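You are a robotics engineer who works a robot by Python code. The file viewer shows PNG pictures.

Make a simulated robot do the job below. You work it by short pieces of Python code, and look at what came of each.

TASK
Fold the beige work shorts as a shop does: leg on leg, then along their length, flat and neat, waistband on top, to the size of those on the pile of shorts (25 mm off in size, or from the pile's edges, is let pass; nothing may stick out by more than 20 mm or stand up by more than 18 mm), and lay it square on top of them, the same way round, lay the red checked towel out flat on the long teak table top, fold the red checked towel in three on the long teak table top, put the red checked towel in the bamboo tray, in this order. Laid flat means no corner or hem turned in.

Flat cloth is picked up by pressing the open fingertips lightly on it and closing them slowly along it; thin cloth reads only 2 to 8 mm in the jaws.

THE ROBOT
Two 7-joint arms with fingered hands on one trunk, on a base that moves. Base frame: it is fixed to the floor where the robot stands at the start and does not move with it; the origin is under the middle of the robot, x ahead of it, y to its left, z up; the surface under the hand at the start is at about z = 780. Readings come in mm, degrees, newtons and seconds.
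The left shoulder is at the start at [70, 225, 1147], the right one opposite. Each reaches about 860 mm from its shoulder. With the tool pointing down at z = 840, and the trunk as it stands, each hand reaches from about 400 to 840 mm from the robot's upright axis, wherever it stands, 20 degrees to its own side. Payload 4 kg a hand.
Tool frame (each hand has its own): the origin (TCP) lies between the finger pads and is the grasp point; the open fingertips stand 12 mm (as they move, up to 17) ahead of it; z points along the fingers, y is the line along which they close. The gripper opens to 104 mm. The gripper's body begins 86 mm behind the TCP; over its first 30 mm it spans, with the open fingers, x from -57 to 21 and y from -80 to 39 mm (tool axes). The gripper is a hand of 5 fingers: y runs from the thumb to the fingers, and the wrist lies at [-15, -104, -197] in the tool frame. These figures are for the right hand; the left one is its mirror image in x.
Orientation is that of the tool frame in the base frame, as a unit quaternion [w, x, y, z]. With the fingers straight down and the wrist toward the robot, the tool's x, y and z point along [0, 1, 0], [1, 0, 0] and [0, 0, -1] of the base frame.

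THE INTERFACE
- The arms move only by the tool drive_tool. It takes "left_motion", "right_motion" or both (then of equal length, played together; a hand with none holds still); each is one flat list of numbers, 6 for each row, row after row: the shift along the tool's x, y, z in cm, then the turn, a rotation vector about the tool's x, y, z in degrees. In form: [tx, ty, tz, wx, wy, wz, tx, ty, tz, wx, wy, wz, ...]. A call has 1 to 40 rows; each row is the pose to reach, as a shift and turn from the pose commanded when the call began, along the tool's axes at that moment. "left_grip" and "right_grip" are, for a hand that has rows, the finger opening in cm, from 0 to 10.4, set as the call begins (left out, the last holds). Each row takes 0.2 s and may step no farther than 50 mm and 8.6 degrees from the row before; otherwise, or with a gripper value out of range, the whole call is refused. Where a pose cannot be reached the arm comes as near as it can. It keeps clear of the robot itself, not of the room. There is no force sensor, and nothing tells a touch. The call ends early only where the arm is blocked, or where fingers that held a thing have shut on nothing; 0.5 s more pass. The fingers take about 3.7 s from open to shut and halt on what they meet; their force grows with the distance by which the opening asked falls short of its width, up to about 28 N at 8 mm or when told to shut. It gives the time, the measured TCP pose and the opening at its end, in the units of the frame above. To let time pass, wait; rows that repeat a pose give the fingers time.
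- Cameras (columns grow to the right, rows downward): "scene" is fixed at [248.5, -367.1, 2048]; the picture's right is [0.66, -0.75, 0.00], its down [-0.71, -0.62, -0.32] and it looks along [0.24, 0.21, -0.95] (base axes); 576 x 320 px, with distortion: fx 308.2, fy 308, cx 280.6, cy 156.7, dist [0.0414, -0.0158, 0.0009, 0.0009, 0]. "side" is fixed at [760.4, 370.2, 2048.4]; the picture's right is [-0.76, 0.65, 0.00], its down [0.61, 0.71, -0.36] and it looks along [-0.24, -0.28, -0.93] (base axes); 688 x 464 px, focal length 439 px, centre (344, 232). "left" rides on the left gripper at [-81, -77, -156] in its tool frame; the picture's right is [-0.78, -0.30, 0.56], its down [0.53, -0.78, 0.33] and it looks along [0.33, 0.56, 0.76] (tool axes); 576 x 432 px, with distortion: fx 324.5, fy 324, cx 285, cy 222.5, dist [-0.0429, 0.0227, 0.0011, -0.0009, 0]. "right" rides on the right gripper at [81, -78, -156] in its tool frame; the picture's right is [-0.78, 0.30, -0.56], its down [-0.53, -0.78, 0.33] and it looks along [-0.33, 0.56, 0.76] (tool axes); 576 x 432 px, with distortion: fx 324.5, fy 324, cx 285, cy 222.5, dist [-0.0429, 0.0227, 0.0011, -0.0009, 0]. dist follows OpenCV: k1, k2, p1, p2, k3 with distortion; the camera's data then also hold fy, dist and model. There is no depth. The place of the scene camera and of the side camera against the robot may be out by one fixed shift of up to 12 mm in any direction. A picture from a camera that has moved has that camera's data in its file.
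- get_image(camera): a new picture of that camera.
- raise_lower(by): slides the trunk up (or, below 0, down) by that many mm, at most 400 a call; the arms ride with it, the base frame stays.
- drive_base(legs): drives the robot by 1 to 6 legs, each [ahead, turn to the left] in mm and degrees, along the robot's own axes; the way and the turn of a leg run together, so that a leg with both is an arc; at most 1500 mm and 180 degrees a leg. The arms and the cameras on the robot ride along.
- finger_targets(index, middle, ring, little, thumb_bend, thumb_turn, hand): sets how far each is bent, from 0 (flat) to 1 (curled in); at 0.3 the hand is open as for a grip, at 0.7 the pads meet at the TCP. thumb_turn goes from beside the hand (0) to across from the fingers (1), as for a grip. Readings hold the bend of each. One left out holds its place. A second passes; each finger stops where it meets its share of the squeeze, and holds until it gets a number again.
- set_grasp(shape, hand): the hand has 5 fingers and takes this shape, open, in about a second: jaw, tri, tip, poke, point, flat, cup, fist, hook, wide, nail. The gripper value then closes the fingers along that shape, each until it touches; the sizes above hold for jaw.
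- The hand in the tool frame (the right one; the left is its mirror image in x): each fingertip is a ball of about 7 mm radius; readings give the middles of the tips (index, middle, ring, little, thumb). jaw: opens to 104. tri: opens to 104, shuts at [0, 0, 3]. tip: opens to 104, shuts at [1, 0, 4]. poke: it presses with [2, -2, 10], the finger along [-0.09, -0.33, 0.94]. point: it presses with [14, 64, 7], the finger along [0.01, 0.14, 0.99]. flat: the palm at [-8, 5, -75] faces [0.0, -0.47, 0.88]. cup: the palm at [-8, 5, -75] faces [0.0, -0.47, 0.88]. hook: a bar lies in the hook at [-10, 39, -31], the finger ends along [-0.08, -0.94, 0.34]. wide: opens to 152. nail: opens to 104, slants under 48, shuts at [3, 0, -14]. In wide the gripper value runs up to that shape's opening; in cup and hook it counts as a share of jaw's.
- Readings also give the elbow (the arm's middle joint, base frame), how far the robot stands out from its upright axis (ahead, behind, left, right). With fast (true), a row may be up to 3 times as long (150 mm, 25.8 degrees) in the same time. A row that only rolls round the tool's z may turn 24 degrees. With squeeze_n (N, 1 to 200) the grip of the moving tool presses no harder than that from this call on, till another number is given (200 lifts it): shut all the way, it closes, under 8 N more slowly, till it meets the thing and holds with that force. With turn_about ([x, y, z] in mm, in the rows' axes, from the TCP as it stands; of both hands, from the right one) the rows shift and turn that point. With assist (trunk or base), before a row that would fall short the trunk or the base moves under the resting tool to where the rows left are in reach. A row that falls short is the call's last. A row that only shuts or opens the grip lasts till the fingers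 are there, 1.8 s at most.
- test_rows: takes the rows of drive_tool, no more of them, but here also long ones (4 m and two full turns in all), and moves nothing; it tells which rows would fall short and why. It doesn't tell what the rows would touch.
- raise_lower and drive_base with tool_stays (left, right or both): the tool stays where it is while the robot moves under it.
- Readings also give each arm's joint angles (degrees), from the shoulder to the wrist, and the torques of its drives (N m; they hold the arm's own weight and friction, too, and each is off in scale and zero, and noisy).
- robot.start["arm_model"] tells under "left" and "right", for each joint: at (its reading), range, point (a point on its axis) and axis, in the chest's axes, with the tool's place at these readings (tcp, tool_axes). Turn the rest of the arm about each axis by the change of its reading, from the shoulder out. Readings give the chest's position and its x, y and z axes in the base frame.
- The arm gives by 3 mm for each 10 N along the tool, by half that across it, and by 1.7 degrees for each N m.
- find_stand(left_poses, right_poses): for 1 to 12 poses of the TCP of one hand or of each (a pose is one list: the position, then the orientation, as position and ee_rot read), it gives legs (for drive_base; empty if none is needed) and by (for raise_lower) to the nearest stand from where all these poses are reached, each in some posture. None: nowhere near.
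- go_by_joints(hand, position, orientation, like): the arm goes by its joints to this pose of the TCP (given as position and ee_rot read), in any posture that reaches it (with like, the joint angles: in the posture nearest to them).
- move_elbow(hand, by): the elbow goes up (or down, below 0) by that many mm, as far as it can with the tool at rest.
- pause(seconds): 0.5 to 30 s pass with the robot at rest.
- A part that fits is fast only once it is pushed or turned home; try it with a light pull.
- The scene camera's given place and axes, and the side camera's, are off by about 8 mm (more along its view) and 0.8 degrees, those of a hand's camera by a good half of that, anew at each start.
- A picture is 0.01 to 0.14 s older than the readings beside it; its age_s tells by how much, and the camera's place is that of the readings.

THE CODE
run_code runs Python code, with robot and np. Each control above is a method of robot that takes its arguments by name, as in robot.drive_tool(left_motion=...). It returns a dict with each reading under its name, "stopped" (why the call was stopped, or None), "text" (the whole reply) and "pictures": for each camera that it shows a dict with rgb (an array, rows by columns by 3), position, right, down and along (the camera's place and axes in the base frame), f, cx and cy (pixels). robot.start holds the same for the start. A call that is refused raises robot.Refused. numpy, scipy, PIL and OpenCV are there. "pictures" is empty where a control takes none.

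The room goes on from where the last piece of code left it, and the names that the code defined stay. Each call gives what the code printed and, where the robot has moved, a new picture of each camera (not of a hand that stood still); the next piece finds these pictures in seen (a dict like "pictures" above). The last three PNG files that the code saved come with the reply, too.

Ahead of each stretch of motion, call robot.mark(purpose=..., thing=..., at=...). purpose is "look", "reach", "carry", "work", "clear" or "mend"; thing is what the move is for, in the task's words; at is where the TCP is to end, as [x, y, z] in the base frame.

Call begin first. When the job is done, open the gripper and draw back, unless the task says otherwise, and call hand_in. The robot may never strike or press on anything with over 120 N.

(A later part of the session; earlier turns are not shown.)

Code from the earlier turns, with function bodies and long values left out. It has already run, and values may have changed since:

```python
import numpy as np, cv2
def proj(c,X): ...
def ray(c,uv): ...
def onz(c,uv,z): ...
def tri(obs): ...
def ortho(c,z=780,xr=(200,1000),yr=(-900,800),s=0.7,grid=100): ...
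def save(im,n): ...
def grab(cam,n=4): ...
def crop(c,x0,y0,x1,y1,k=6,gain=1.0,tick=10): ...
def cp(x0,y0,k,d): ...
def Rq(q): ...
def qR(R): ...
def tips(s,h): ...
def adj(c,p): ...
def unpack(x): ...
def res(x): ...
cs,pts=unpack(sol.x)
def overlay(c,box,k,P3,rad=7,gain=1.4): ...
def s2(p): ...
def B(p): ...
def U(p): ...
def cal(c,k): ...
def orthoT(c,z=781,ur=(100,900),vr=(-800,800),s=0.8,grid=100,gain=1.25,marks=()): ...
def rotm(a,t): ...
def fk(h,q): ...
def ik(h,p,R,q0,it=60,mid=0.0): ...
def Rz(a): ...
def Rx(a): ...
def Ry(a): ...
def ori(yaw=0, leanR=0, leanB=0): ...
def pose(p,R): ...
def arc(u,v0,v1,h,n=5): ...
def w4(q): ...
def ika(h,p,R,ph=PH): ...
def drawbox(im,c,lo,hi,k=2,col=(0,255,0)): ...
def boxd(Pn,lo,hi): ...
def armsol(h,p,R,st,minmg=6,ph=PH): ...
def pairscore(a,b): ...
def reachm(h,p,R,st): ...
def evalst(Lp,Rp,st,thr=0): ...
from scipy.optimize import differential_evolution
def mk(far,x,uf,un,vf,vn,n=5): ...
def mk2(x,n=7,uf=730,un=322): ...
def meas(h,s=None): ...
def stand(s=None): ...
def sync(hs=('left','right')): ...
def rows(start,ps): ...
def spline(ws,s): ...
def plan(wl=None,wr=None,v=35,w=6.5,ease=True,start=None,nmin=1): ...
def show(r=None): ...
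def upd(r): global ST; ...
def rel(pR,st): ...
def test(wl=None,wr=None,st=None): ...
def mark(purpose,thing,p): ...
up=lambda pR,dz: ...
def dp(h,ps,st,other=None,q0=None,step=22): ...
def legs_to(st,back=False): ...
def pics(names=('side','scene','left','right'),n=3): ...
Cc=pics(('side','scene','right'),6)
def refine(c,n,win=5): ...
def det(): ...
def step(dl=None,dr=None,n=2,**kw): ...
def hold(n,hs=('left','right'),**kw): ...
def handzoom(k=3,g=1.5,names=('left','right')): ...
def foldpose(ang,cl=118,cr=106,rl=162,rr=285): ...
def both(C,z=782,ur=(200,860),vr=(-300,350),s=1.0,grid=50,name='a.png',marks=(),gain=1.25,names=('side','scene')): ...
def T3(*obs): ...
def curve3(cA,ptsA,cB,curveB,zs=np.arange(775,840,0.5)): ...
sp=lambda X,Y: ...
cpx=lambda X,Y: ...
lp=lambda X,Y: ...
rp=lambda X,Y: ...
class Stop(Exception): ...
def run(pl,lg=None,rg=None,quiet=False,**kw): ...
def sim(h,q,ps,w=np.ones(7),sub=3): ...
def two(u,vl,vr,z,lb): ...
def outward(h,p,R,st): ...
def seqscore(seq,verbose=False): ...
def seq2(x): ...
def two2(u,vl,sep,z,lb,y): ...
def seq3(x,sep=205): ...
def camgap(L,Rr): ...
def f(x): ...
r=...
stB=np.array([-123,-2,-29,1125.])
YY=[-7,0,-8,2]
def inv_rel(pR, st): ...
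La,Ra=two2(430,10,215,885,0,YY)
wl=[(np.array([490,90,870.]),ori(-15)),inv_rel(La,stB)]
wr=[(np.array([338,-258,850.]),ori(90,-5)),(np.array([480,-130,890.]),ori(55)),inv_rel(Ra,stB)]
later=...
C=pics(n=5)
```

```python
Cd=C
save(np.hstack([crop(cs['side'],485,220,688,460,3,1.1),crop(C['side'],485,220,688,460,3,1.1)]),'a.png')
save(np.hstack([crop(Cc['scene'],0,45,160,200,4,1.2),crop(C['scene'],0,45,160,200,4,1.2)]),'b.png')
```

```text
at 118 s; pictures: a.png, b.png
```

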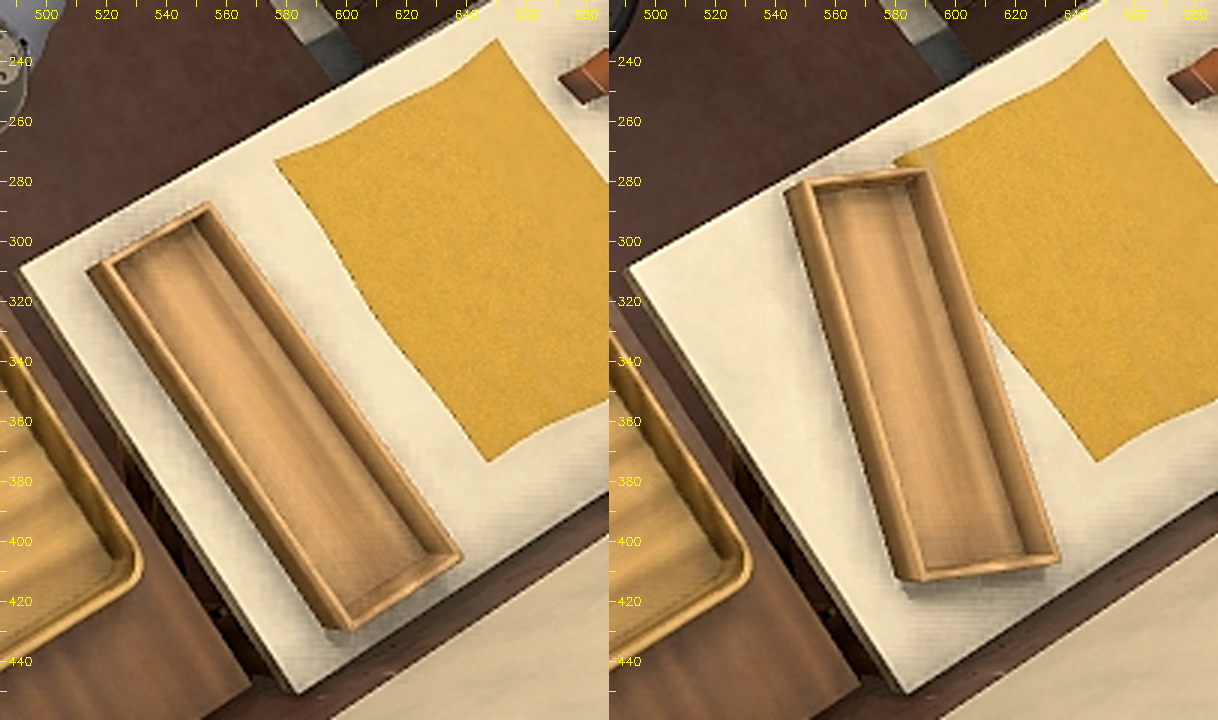

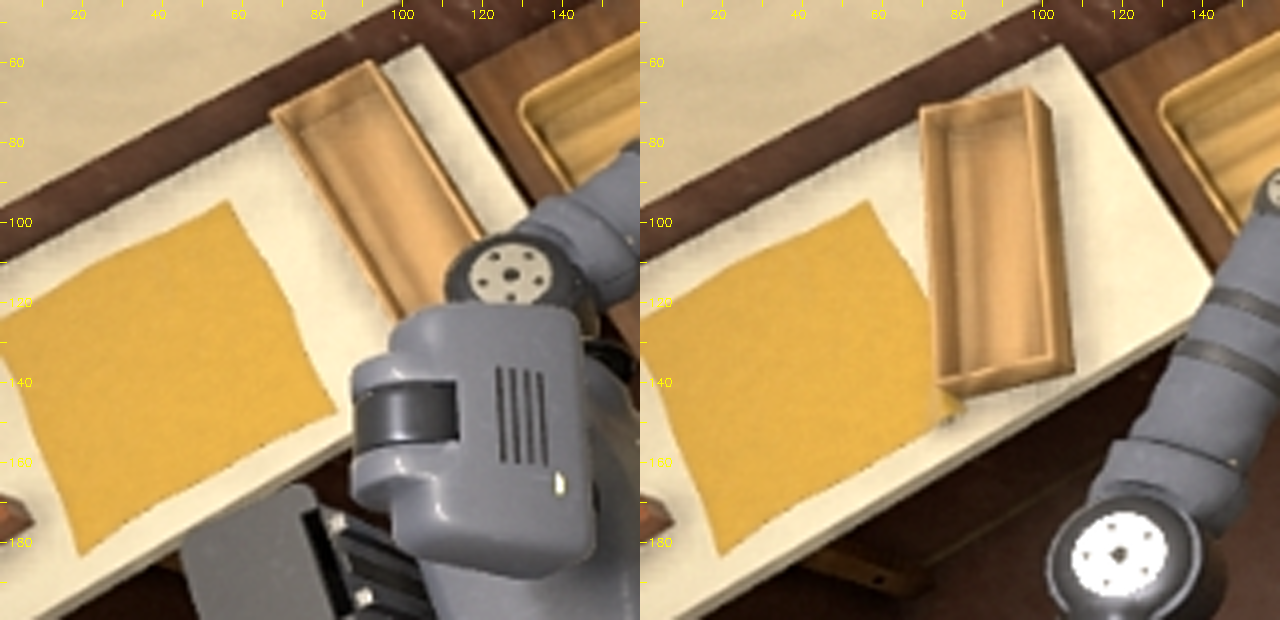

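```python
sA=lambda X,Y:(485+X/3-.5,220+Y/3-.5); sB=lambda X,Y:sA(X-609,Y)
cA=lambda X,Y:(X/4-.5,45+Y/4-.5); cB=lambda X,Y:cA(X-640,Y)
sd,sc=C['side'],C['scene']
print('white corner'); T3((sd,sB(908,692)),(sc,cB(1060,46)))
print('yellow'); T3((sd,sB(1097,462)),(sc,cB(867,200))); T3((sd,sB(1105,39)),(sc,cB(721,556)))
print('box now')
now4=[T3((sd,sB(*a)),(sc,cB(*b))) for a,b in [((803,181),(1054,360)),((929,168),(938,384)),((1061,561),(921,108)),((922,581),(1030,88))]]
zb=np.mean([p[2] for p in now4])
old4=U(onz(sd,[sA(103,262),sA(208,201),sA(465,559),sA(346,630)],zb)); new4=U(onz(sd,[sB(803,181),sB(929,168),sB(1061,561),sB(922,581)],zb))
print(old4,new4,old4.mean(0),new4.mean(0),np.linalg.norm(old4.mean(0)-new4.mean(0)))
ang=lambda q:np.degrees(np.arctan2(*((q[2]+q[3]-q[0]-q[1])[[1,0]])))
print(ang(old4),ang(new4))
print('tray'); T3((sd,sB(749,560)),(sc,cB(1162,105)))
```

```text
white corner
[180.1 927.5 831.5] [3.4, 3.4]
yellow
[-79.4 859.9 838.2] [3.4, 3.4]
[-354.5  560.2  842. ] [3.1, 3.1]
box now
[ 12.9 536.5 877. ] [2.2, 2.2]
[-93.7 580.2 879. ] [3.8, 3.8]
[ 27.  893.6 880.7] [4.4, 4.4]
[133.8 854.2 873.8] [3.4, 3.4]
[[128.3 558.8 877.7]
 [ 11.1 558.2 877.7]
 [ 10.1 900.5 877.7]
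 [132.  896.3 877.7]] [[ 10.9 537.2 877.7]
 [-98.8 581.5 877.7]
 [ 20.6 896.7 877.7]
 [132.  854.7 877.7]] [ 70.4 728.5 877.7] [ 16.2 717.5 877.7] 55.28099377579286
89.77279707738077 69.17775591183343
tray
[238.5 781.  839. ] [4.0, 4.0]
at 118 s; pictures: none, as the robot has not moved
```

```python
BOX_old,BOX_new=old4,new4
print('white near corner',U(onz(sd,[sB(628,268)],836)))
YY=[-6,0,-4,2]
L0,R0_=two2(495,38,210,825,1.2,YY); L1,R1=two2(495,38,210,793,1.2,YY)
print(camgap(L1,R1))
Lm,Rm=two2(480,30,212,875,1,[-6,0,-5,2])
test([Lm,L0,L1],[Rm,R0_,R1])
mark('reach','beige work shorts',L1[0])
run(plan([Lm,L0,L1],[Rm,R0_,R1],v=22)); det()
C=handzoom()
```

```text
white near corner [[181.4 527.7 836. ]]
73.2217204342474
every row is in reach
left fingertips at the last pose, as now bent (base frame): [[521.0, -94.0, 790.0], [526.0, -78.0, 789.0], [533.0, -63.0, 792.0], [540.0, -48.0, 803.0], [458.0, -66.0, 789.0]]
right fingertips at the last pose, as now bent (base frame): [[476.0, -283.0, 791.0], [472.0, -300.0, 790.0], [468.0, -316.0, 793.0], [467.0, -332.0, 805.0], [408.0, -273.0, 790.0]]
t 120.6 stopped None stand [-121.     0.5  -30.  1125.8]
  left [494.9  38.5 795.8] err [-0.1  0.5  2.8] 0.4 gap 54.0 elbow [ 306.  365. 1072.] q [ 65.  71. -87. 116.  33. -64.  87.]
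  right [ 494.8 -171.2  796.2] err [-0.2  0.8  3.2] 0.2 gap 52.9 elbow [ 119. -348. 1023.] q [ 72.  -4. -86.  59.  48. -53.  43.]
   left [[-6.3, 33.5, 4.0], [10.9, 34.1, 3.7], [27.0, 34.8, -0.4], [0.9, -35.4, 3.6]] [8.47, 3.15, 7.47, 1.8, -0.38, 0.07, 0.02]
   right [[6.2, 33.3, 3.9], [-11.4, 34.6, 4.2], [-27.3, 34.4, -0.5], [0.2, -35.5, 2.6]] [12.33, -4.11, 5.36, 2.34, -0.3, 0.6, 0.04]
at 121 s; pictures: scene, right, left, side, h.png
```

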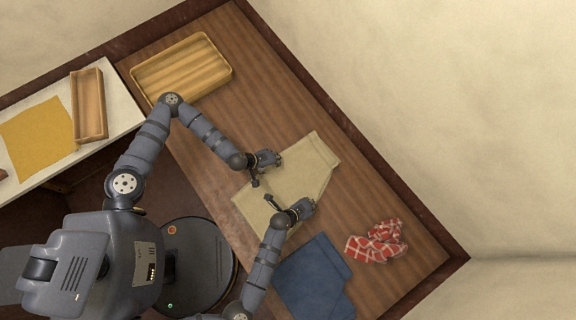

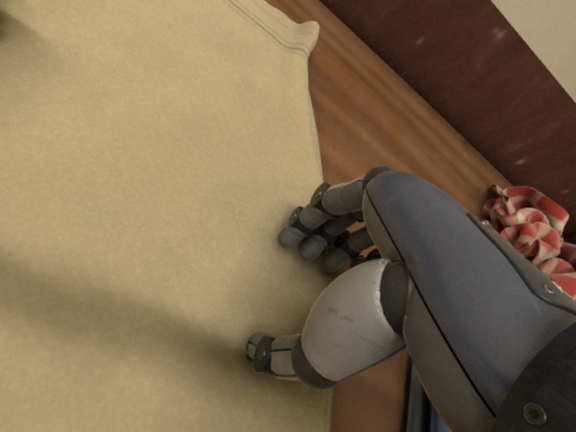

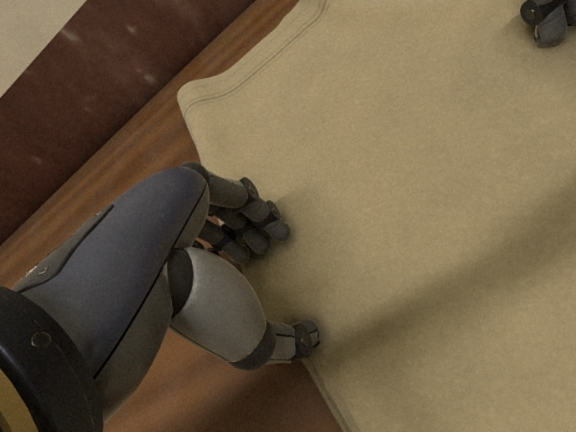

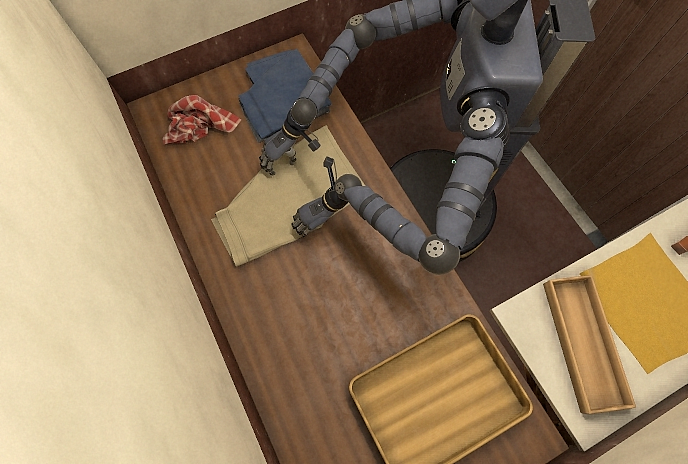

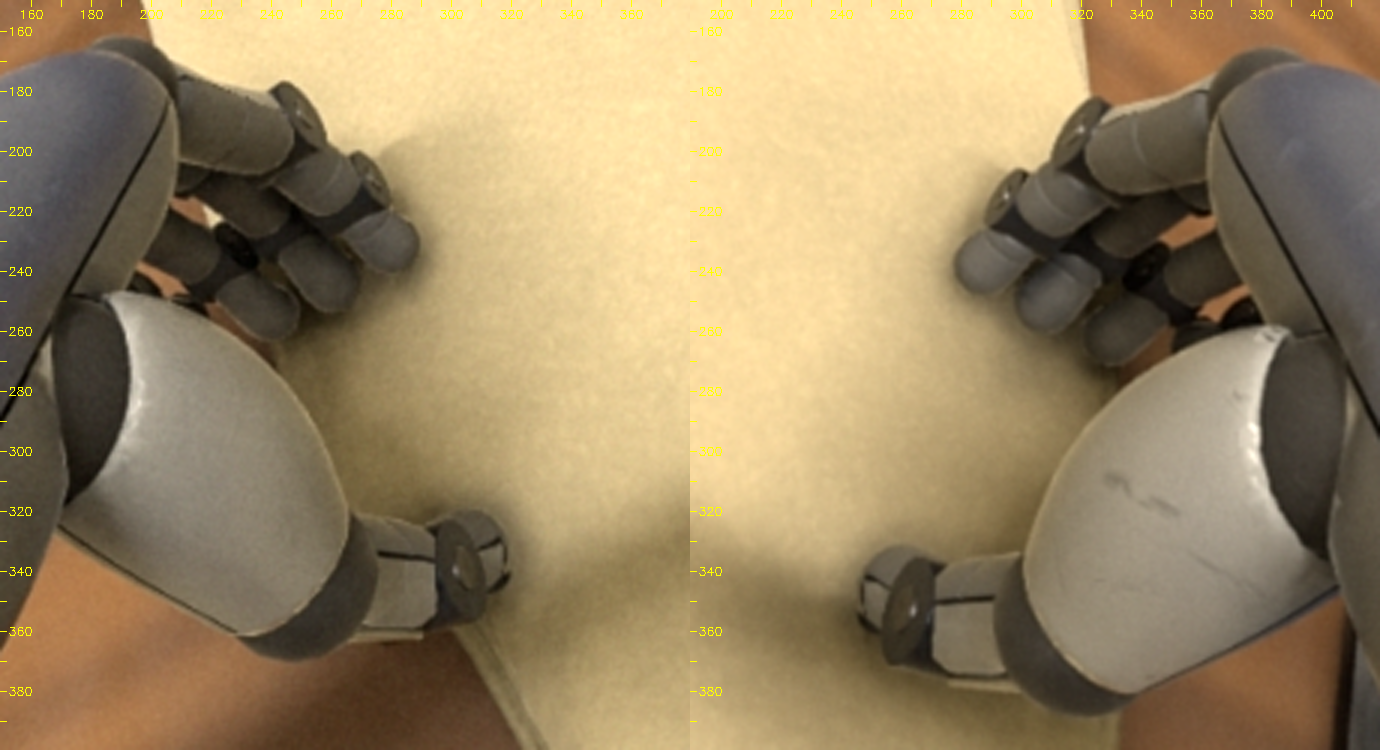

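```python
mark('work','beige work shorts',[495,38,1095])
hold(11,lg=0,rg=0); det()
C=handzoom(); both(pics(('side','scene')),vr=(-300,150),ur=(250,800),s=1.3,name='b.png')
```

```text
t 125.3 stopped None stand [-121.5    0.5  -30.  1125.6]
  left [494.7  37.7 797.7] err [-0.3 -0.3  4.7] 0.4 gap 0.2 elbow [ 306.  365. 1072.] q [ 65.  71. -87. 116.  33. -64.  88.]
  right [ 494.3 -170.9  797. ] err [-0.7  1.1  4. ] 0.3 gap 0.0 elbow [ 119. -349. 1023.] q [ 72.  -4. -86.  60.  48. -53.  43.]
   left [[-5.8, -0.1, 4.1], [7.7, 2.2, 3.8], [28.0, 0.0, -0.1], [-2.0, -18.9, 1.3]] [6.86, 3.15, 6.12, 1.64, -0.12, -0.05, -0.13]
   right [[6.5, 0.4, 4.5], [-9.0, 1.9, 4.3], [-28.0, -0.4, 0.0], [1.0, -14.4, 2.5]] [12.33, -2.76, 5.07, 2.27, -0.22, 0.34, 0.0]
at 125 s; pictures: scene, right, left, side, h.png, b.png
```

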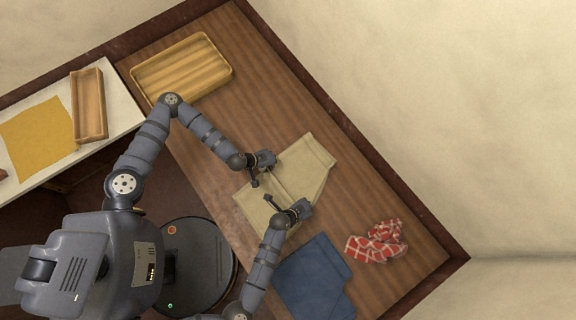

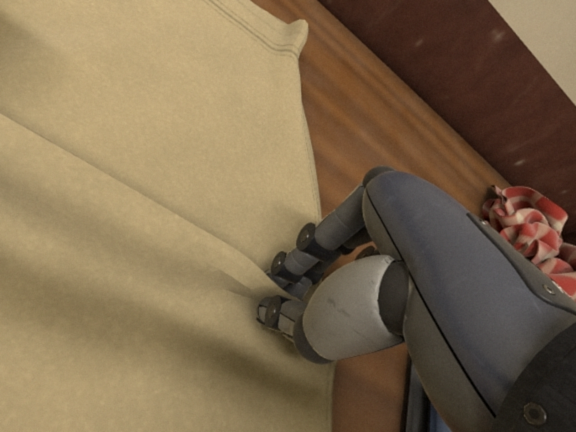

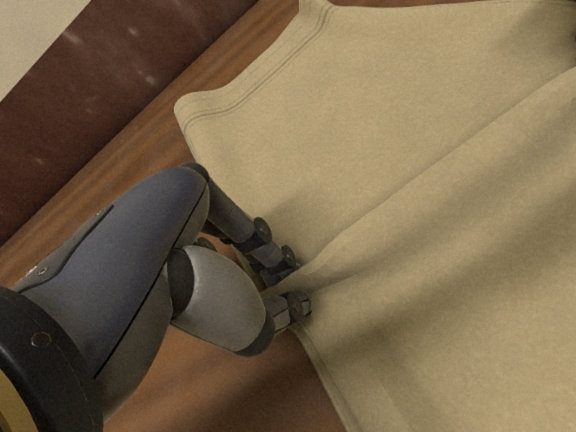

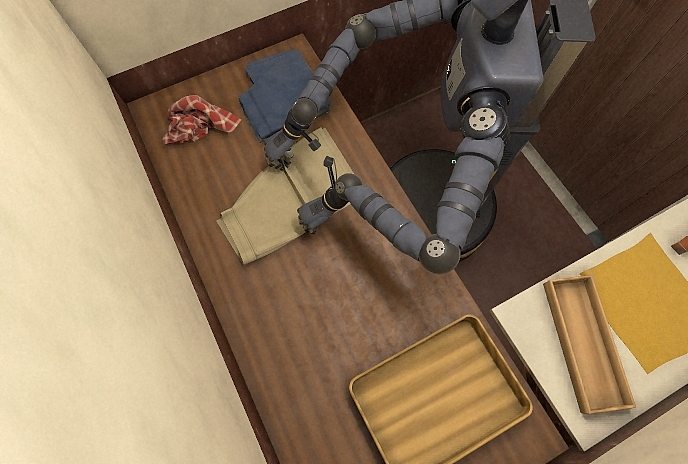

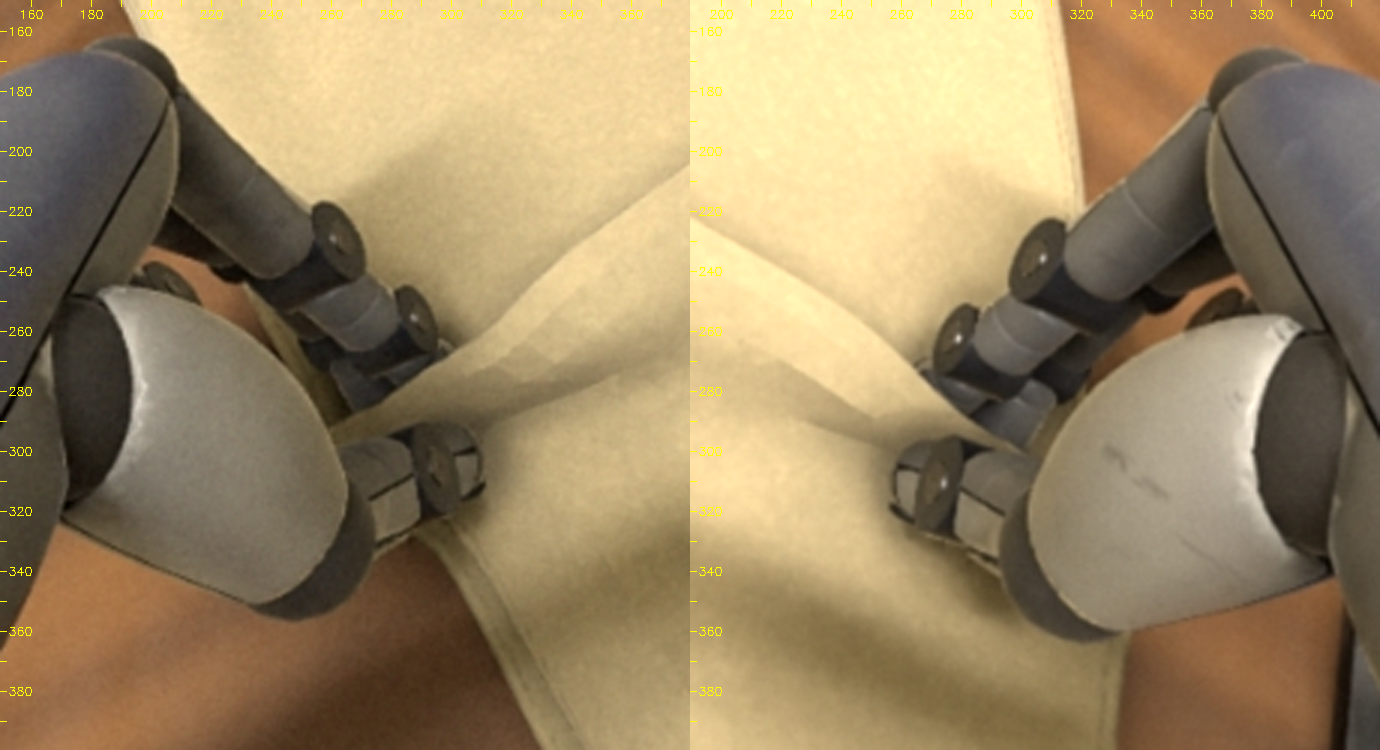

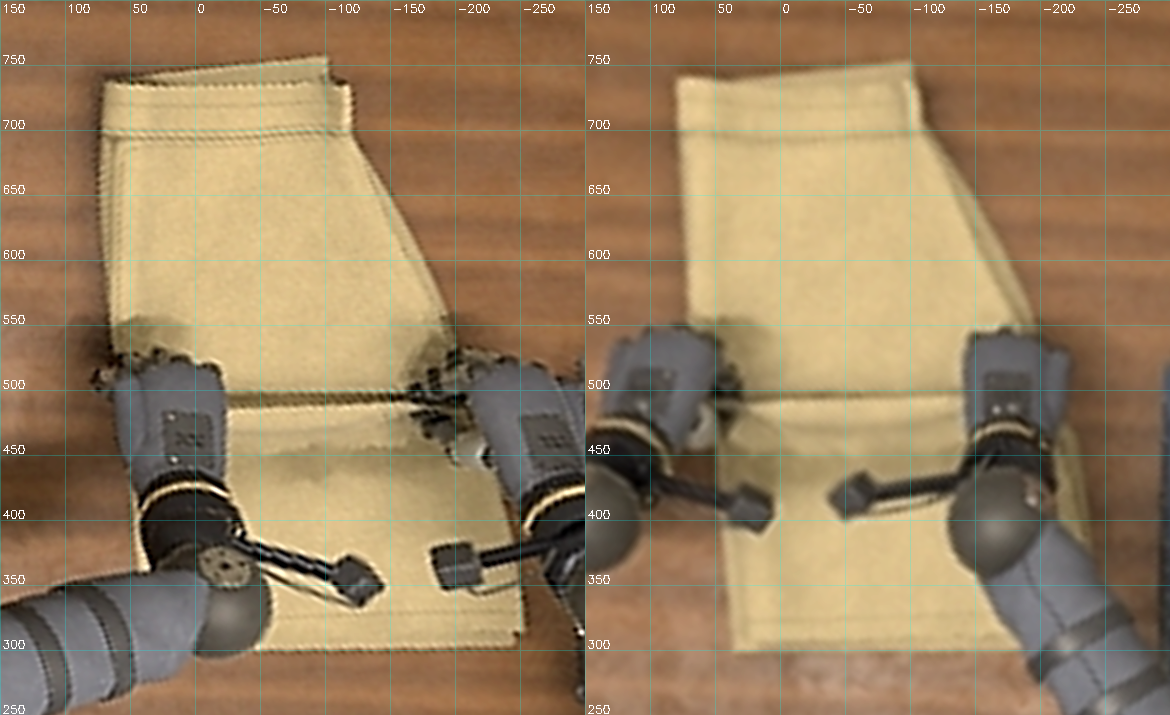

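```python
L2,R2=two2(495,38,210,850,3,YY)
run(plan([L2],[R2],v=14)); det()
C=pics(); both(C,vr=(-300,150),ur=(250,800),s=1.3,name='b.png')
save(np.hstack([crop(C['left'],150,0,576,432,2,1.3),crop(C['right'],0,0,426,432,2,1.3)]),'a.png')
```

```text
t 127.7 stopped None stand [-119.5    0.3  -30.  1124.3]
  left [495.2  37.9 850.2] err [ 0.2 -0.1  0.2] 0.3 gap 0.0 elbow [ 303.  373. 1090.] q [ 72.  73. -86. 121.  39. -70.  84.]
  right [ 494.6 -171.8  850.4] err [-0.4  0.2  0.4] 0.4 gap 0.0 elbow [ 120. -364. 1044.] q [ 76.  -2. -83.  66.  49. -58.  44.]
   left [[-5.5, 1.2, 4.3], [6.8, 1.8, 5.2], [28.0, 0.0, -0.1], [-1.8, -16.3, 2.6]] [9.51, 2.78, 9.09, 1.53, -0.82, 0.0, -0.02]
   right [[6.5, 0.4, 4.5], [-8.9, 2.0, 5.1], [-28.4, 0.0, 1.1], [1.1, -14.7, 3.3]] [14.38, -1.59, 7.02, 2.75, -0.51, 0.61, 0.05]
at 128 s; pictures: scene, right, left, side, b.png, a.png
```

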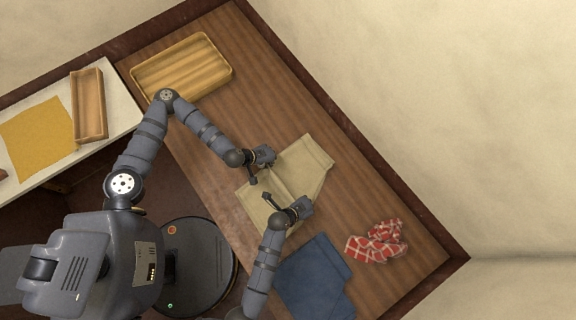

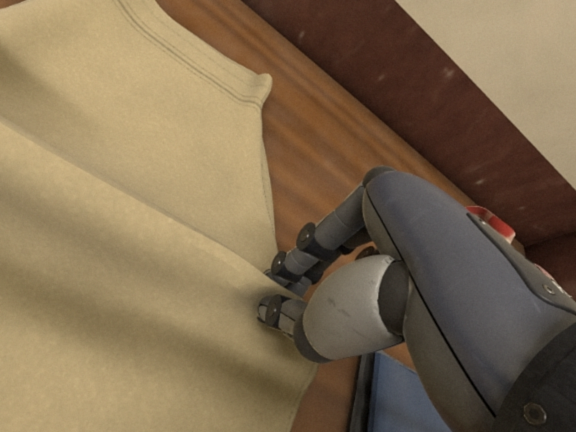

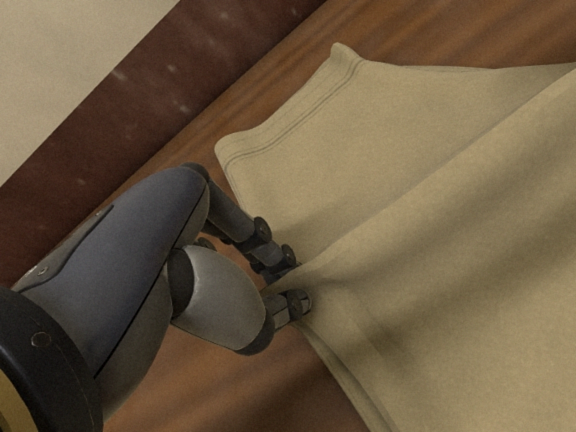

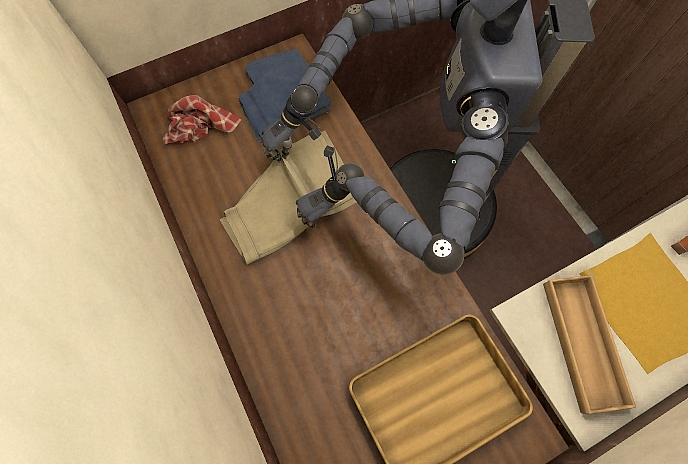

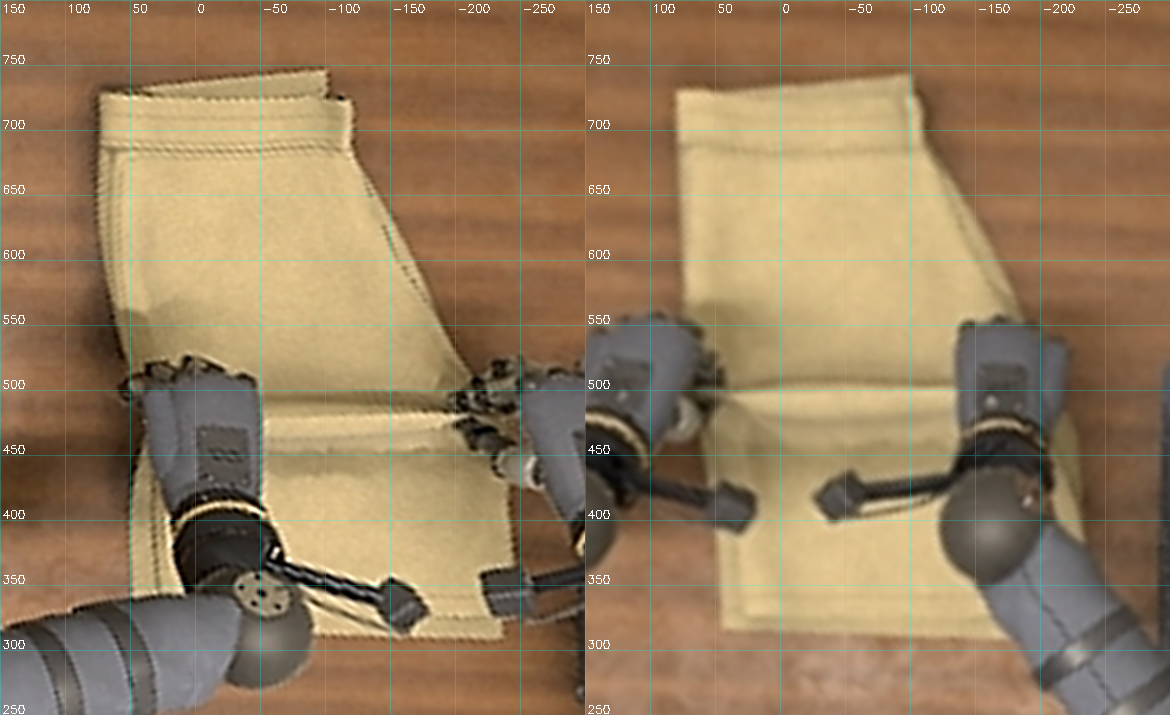

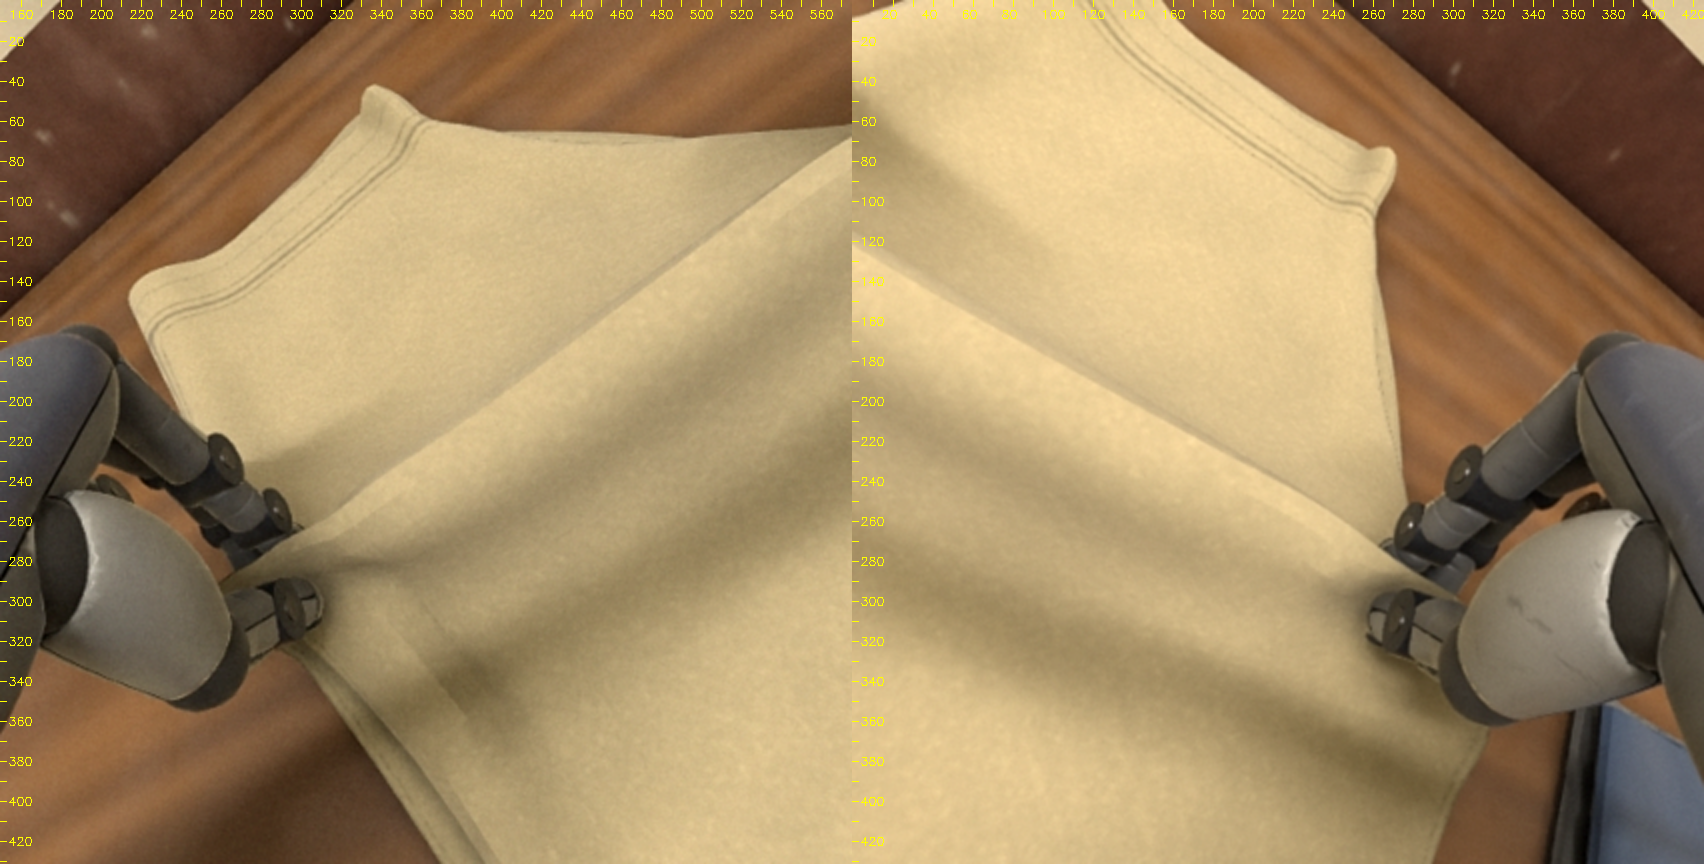

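```python
L2,R2=two2(495,38,210,930,8,YY)
run(plan([L2],[R2],v=20)); det()
C=pics(); both(C,vr=(-300,150),ur=(250,800),s=1.3,name='b.png')
save(np.hstack([crop(C['scene'],215,115,345,255,5,1.3),crop(C['side'],215,110,385,250,5,1.3)]),'c.png')
```

```text
t 129.6 stopped None stand [-119.5    0.3  -30.  1125. ]
  left [495.3  38.4 930.4] err [0.3 0.4 0.4] 0.3 gap 0.0 elbow [ 299.  380. 1106.] q [ 78.  75. -80. 126.  43. -78.  81.]
  right [ 494.8 -172.3  930.6] err [-0.2 -0.3  0.6] 0.3 gap 0.0 elbow [ 119. -381. 1078.] q [ 81.   1. -80.  73.  49. -63.  48.]
   left [[-5.5, 1.2, 4.3], [6.8, 1.8, 5.2], [28.0, 0.0, -0.1], [-1.8, -16.3, 2.6]] [9.21, 2.73, 9.44, 0.77, -1.1, 0.03, -0.07]
   right [[6.5, 0.4, 4.5], [-8.9, 2.0, 5.1], [-28.4, 0.0, 1.1], [1.1, -14.7, 3.3]] [14.64, -1.5, 7.29, 1.74, -0.73, 0.6, -0.02]
at 130 s; pictures: scene, right, left, side, b.png, c.png
```

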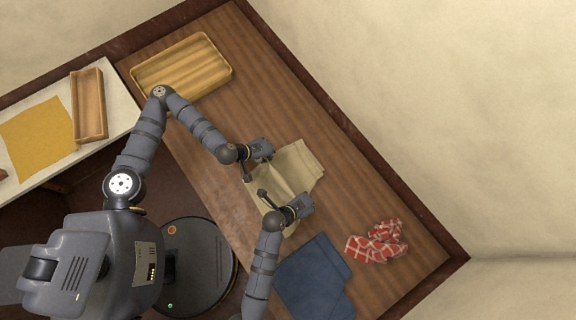

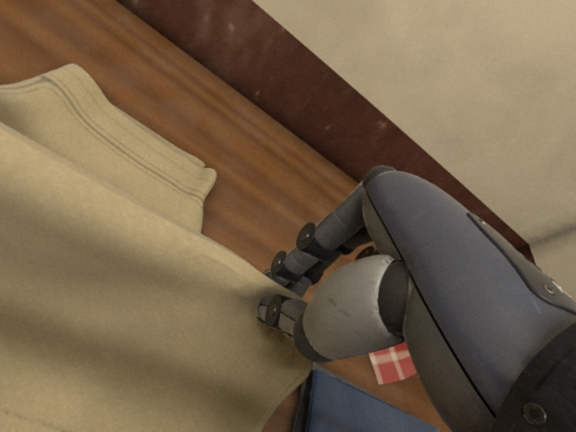

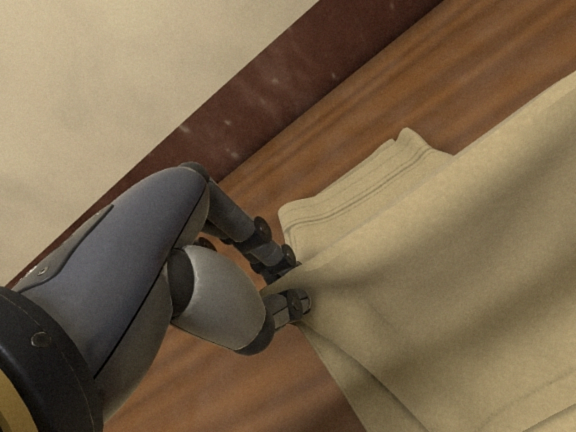

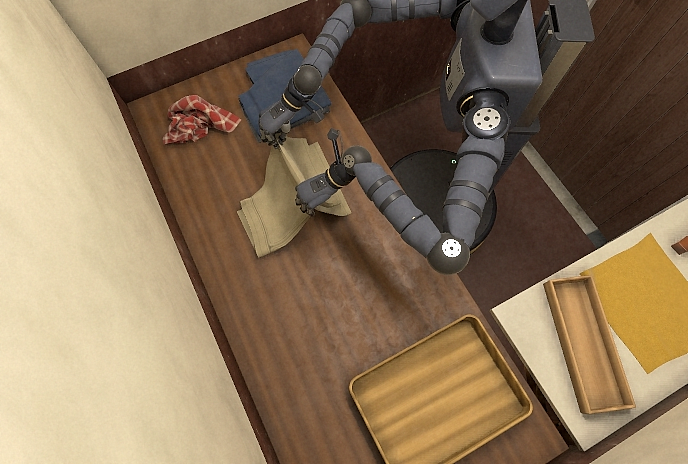

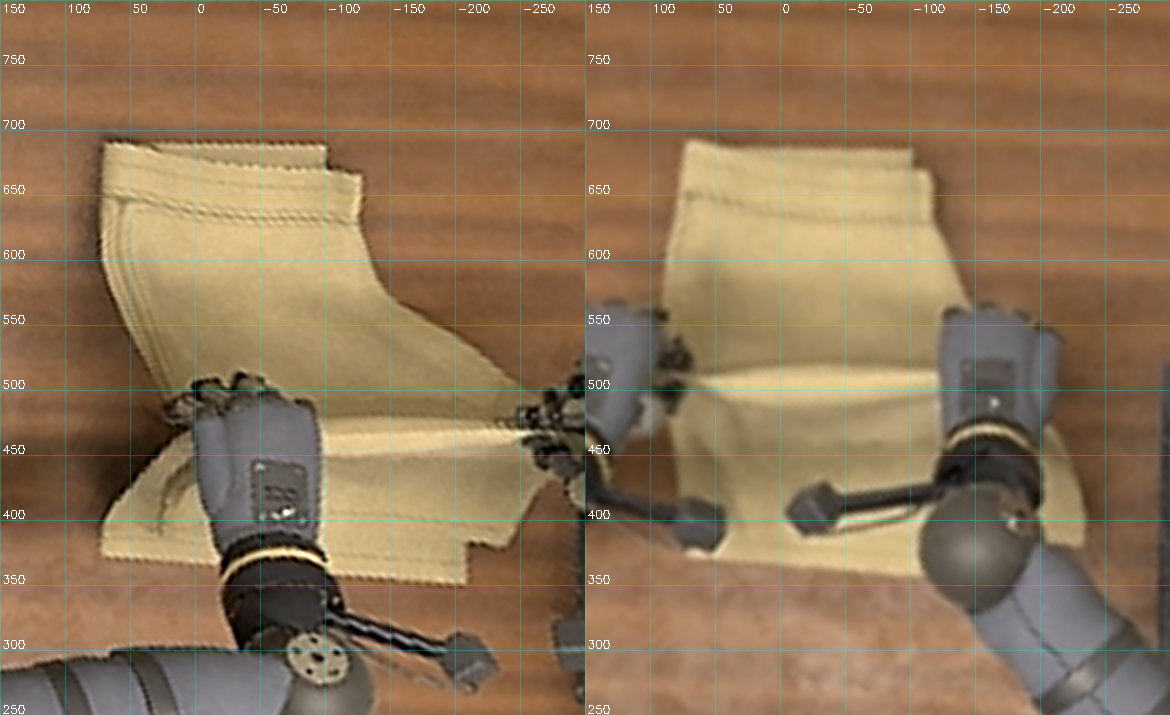

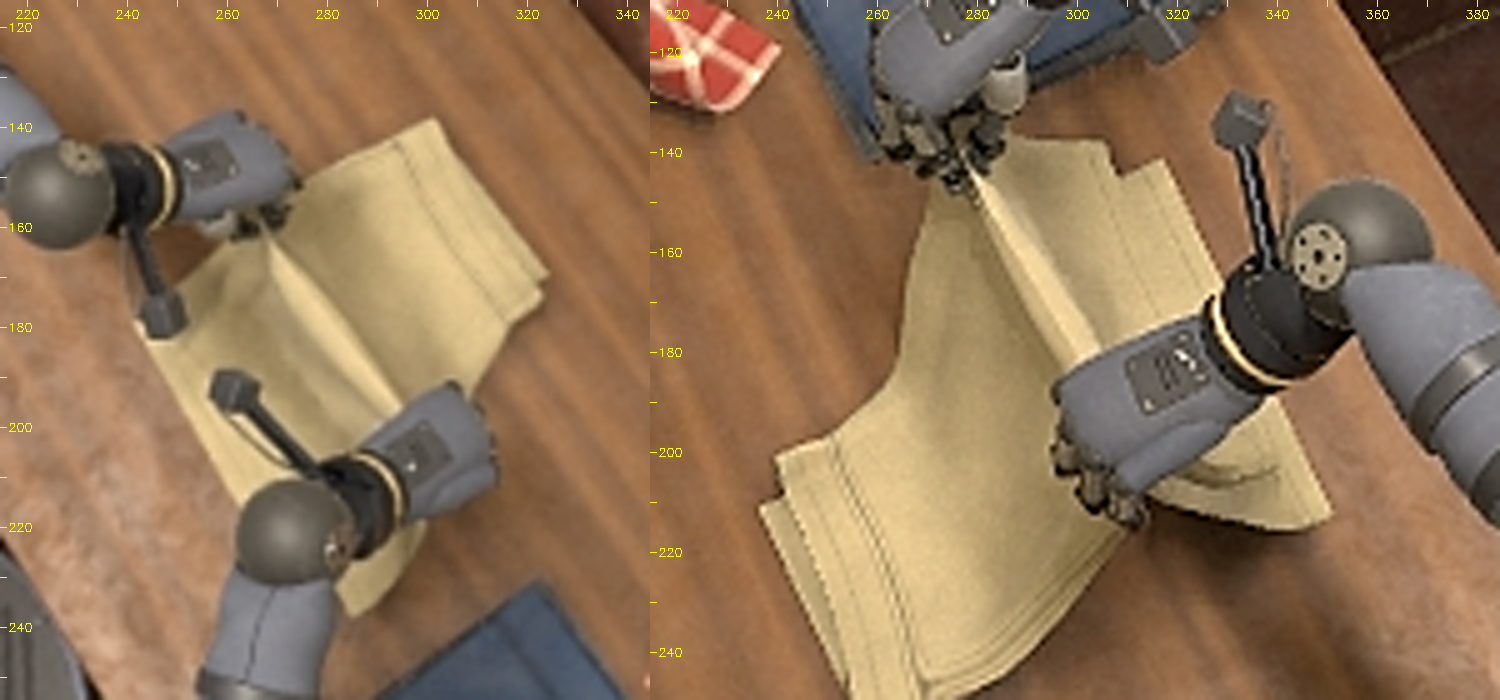

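```python
L2,R2=two2(495,38,210,980,11,YY)
run(plan([L2],[R2],v=16)); det()
C=pics(); both(C,vr=(-300,150),ur=(250,800),s=1.3,name='b.png')
save(np.hstack([crop(C['scene'],215,115,345,255,5,1.3),crop(C['side'],215,110,385,250,5,1.3)]),'c.png')
```

```text
t 131.1 stopped None stand [-119.4    0.4  -30.  1125. ]
  left [494.9  38.4 979.8] err [-0.1  0.4 -0.2] 0.2 gap 0.0 elbow [ 300.  380. 1116.] q [ 82.  75. -76. 128.  46. -83.  79.]
  right [ 494.9 -172.7  980.7] err [-0.1 -0.7  0.7] 0.2 gap 0.0 elbow [ 117. -387. 1103.] q [ 86.   2. -78.  76.  50. -64.  49.]
   left [[-5.5, 1.2, 4.3], [6.8, 1.8, 5.2], [28.0, 0.0, -0.1], [-1.8, -16.3, 2.6]] [9.9, 1.32, 9.0, 0.27, -1.17, 0.09, -0.02]
   right [[6.5, 0.4, 4.5], [-8.9, 2.0, 5.1], [-28.4, 0.0, 1.1], [1.1, -14.7, 3.3]] [14.58, -0.36, 7.54, 0.75, -0.76, 0.55, -0.03]
at 133 s; pictures: scene, right, left, side, b.png, c.png
```

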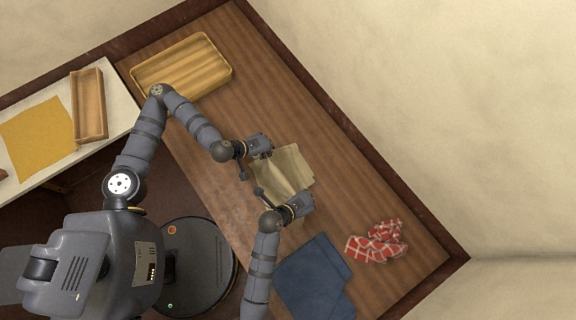

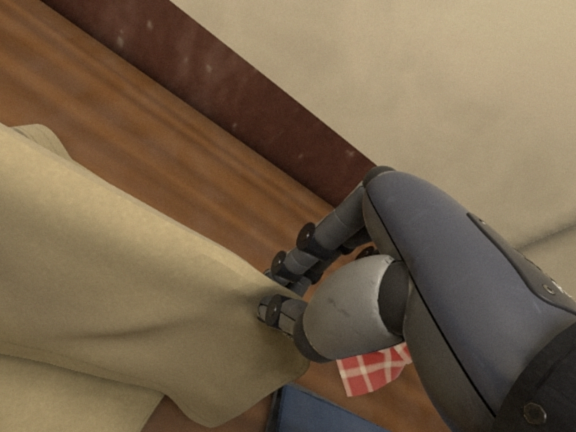

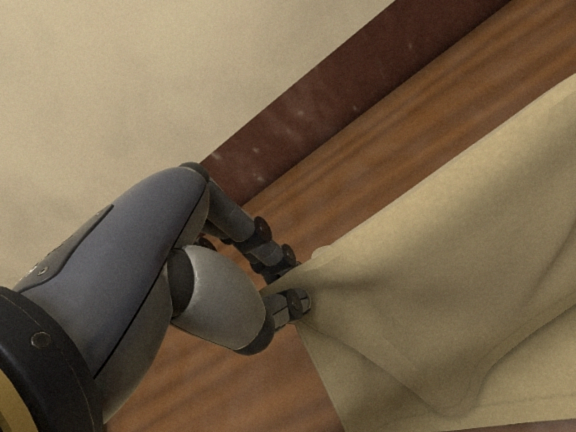

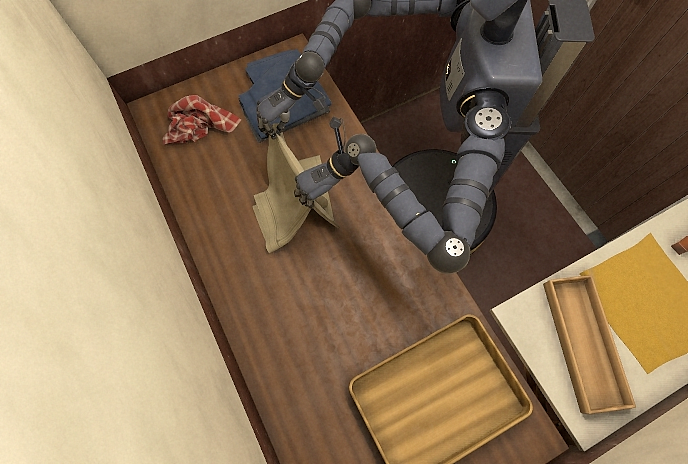

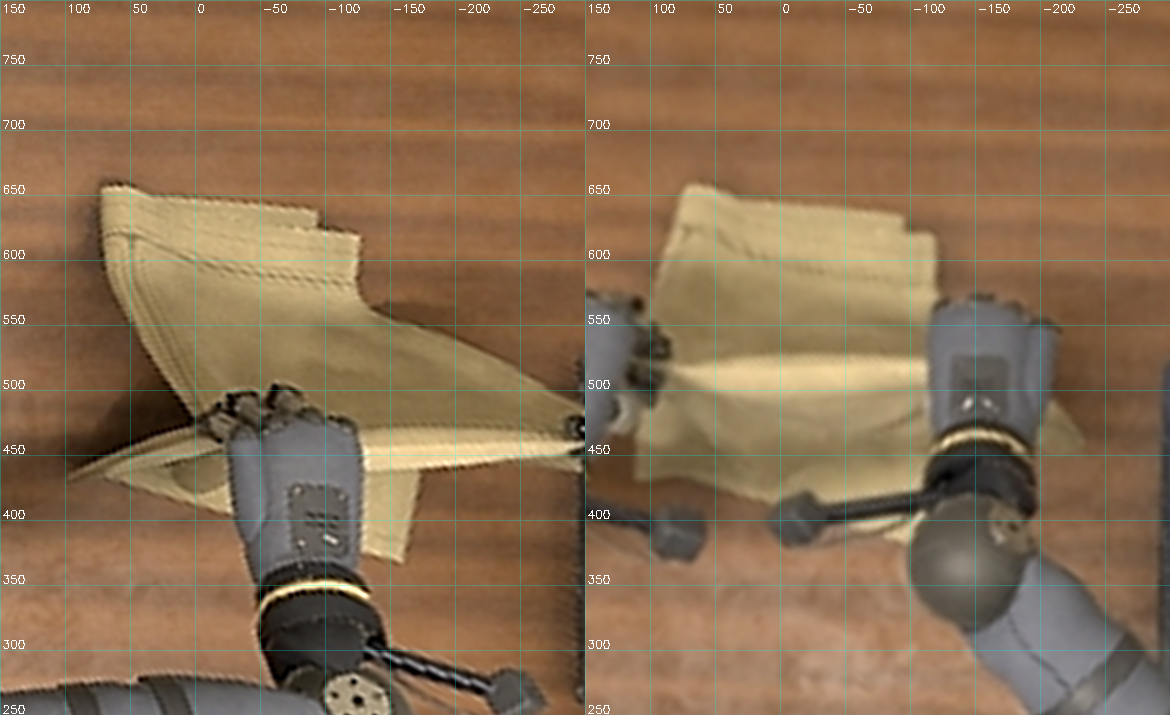

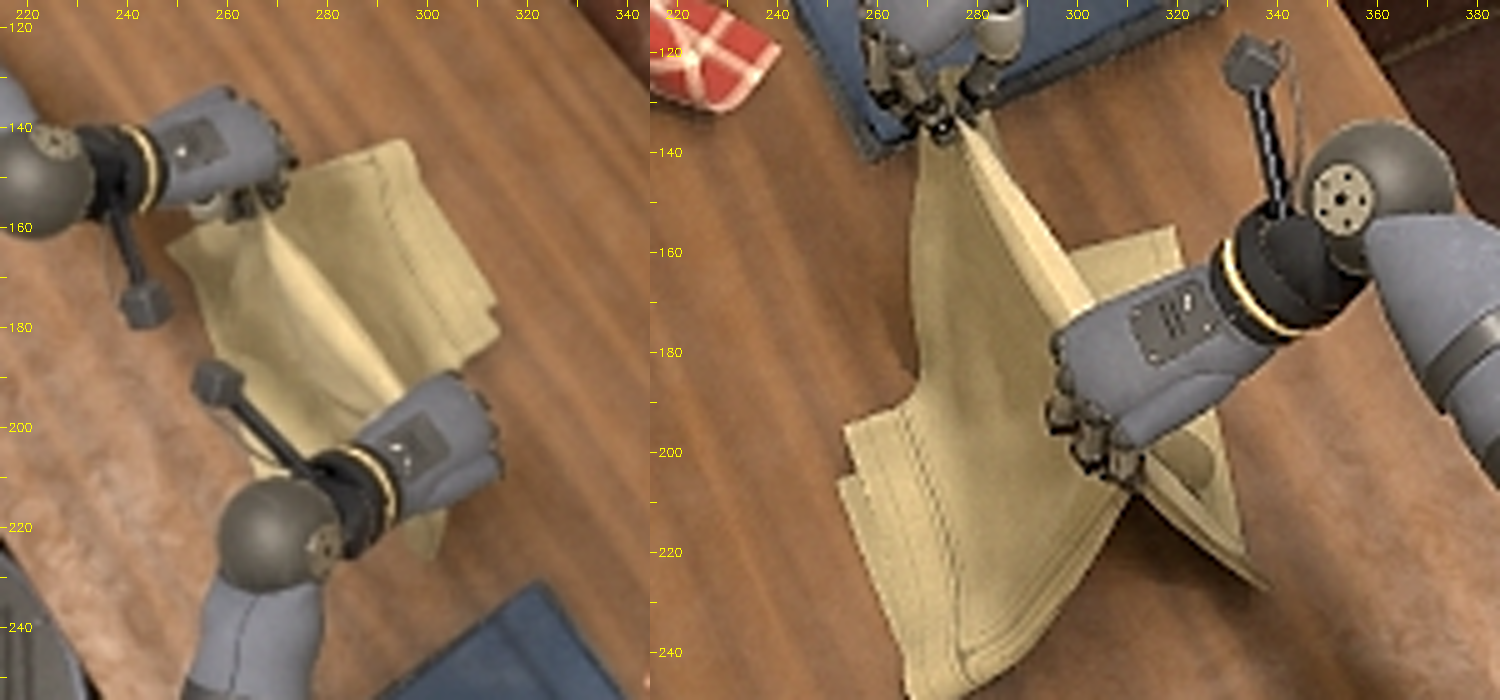

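```python
def duo(pl_,pr_,lb=10):
    pl_=np.array(pl_,float); pr_=np.array(pr_,float); d=pl_-pr_; a=np.degrees(np.arctan2(-d[0],d[1]))
    return (pl_,Rz(a)@ori(YY[0],YY[2],lb)),(pr_,Rz(a)@ori(YY[1],YY[3],lb))
w=[duo((495,42,985),(450,-162,987)),duo((493,50,986),(408,-140,988))]
test([a for a,b in w],[b for a,b in w])
mark('mend','beige work shorts',[408,-140,988])
run(plan([a for a,b in w],[b for a,b in w],v=22)); det()
C=pics(); both(C,vr=(-300,200),ur=(250,750),s=1.3,name='b.png')
save(np.hstack([crop(C['scene'],215,115,345,255,5,1.3),crop(C['side'],225,110,395,250,5,1.3)]),'c.png')
```

```text
every row is in reach
left fingertips at the last pose, as now bent (base frame): [[488.0, -70.0, 983.0], [498.0, -62.0, 981.0], [510.0, -44.0, 985.0], [521.0, -33.0, 996.0], [479.0, -56.0, 981.0]]
right fingertips at the last pose, as now bent (base frame): [[369.0, -226.0, 985.0], [361.0, -239.0, 984.0], [347.0, -252.0, 987.0], [338.0, -263.0, 1000.0], [355.0, -221.0, 984.0]]
t 134.1 stopped None stand [-119.4    0.8  -30.  1125.6]
  left [493.4  50.4 985.9] err [ 0.4  0.4 -0.1] 0.3 gap 0.0 elbow [ 257.  420. 1125.] q [ 84.  85. -76. 124.  64. -59.  47.]
  right [ 407.6 -139.8  988.7] err [-0.4  0.2  0.7] 0.4 gap 0.0 elbow [ 126. -373. 1113.] q [ 87.  -1. -81.  95.  40. -94.  84.]
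   left [[-6.4, 1.4, 3.9], [12.8, 1.0, 5.0], [28.0, 0.0, -0.1], [-3.4, -16.4, 2.0]] [8.45, 1.27, 10.18, 1.09, -0.62, 0.54, 0.01]
   right [[6.5, 0.4, 4.5], [-8.9, 2.0, 5.1], [-28.4, 0.0, 1.1], [1.1, -14.7, 3.3]] [13.02, -0.61, 7.99, 0.51, -1.0, 0.0, 0.05]
at 136 s; pictures: scene, right, left, side, b.png, c.png
```

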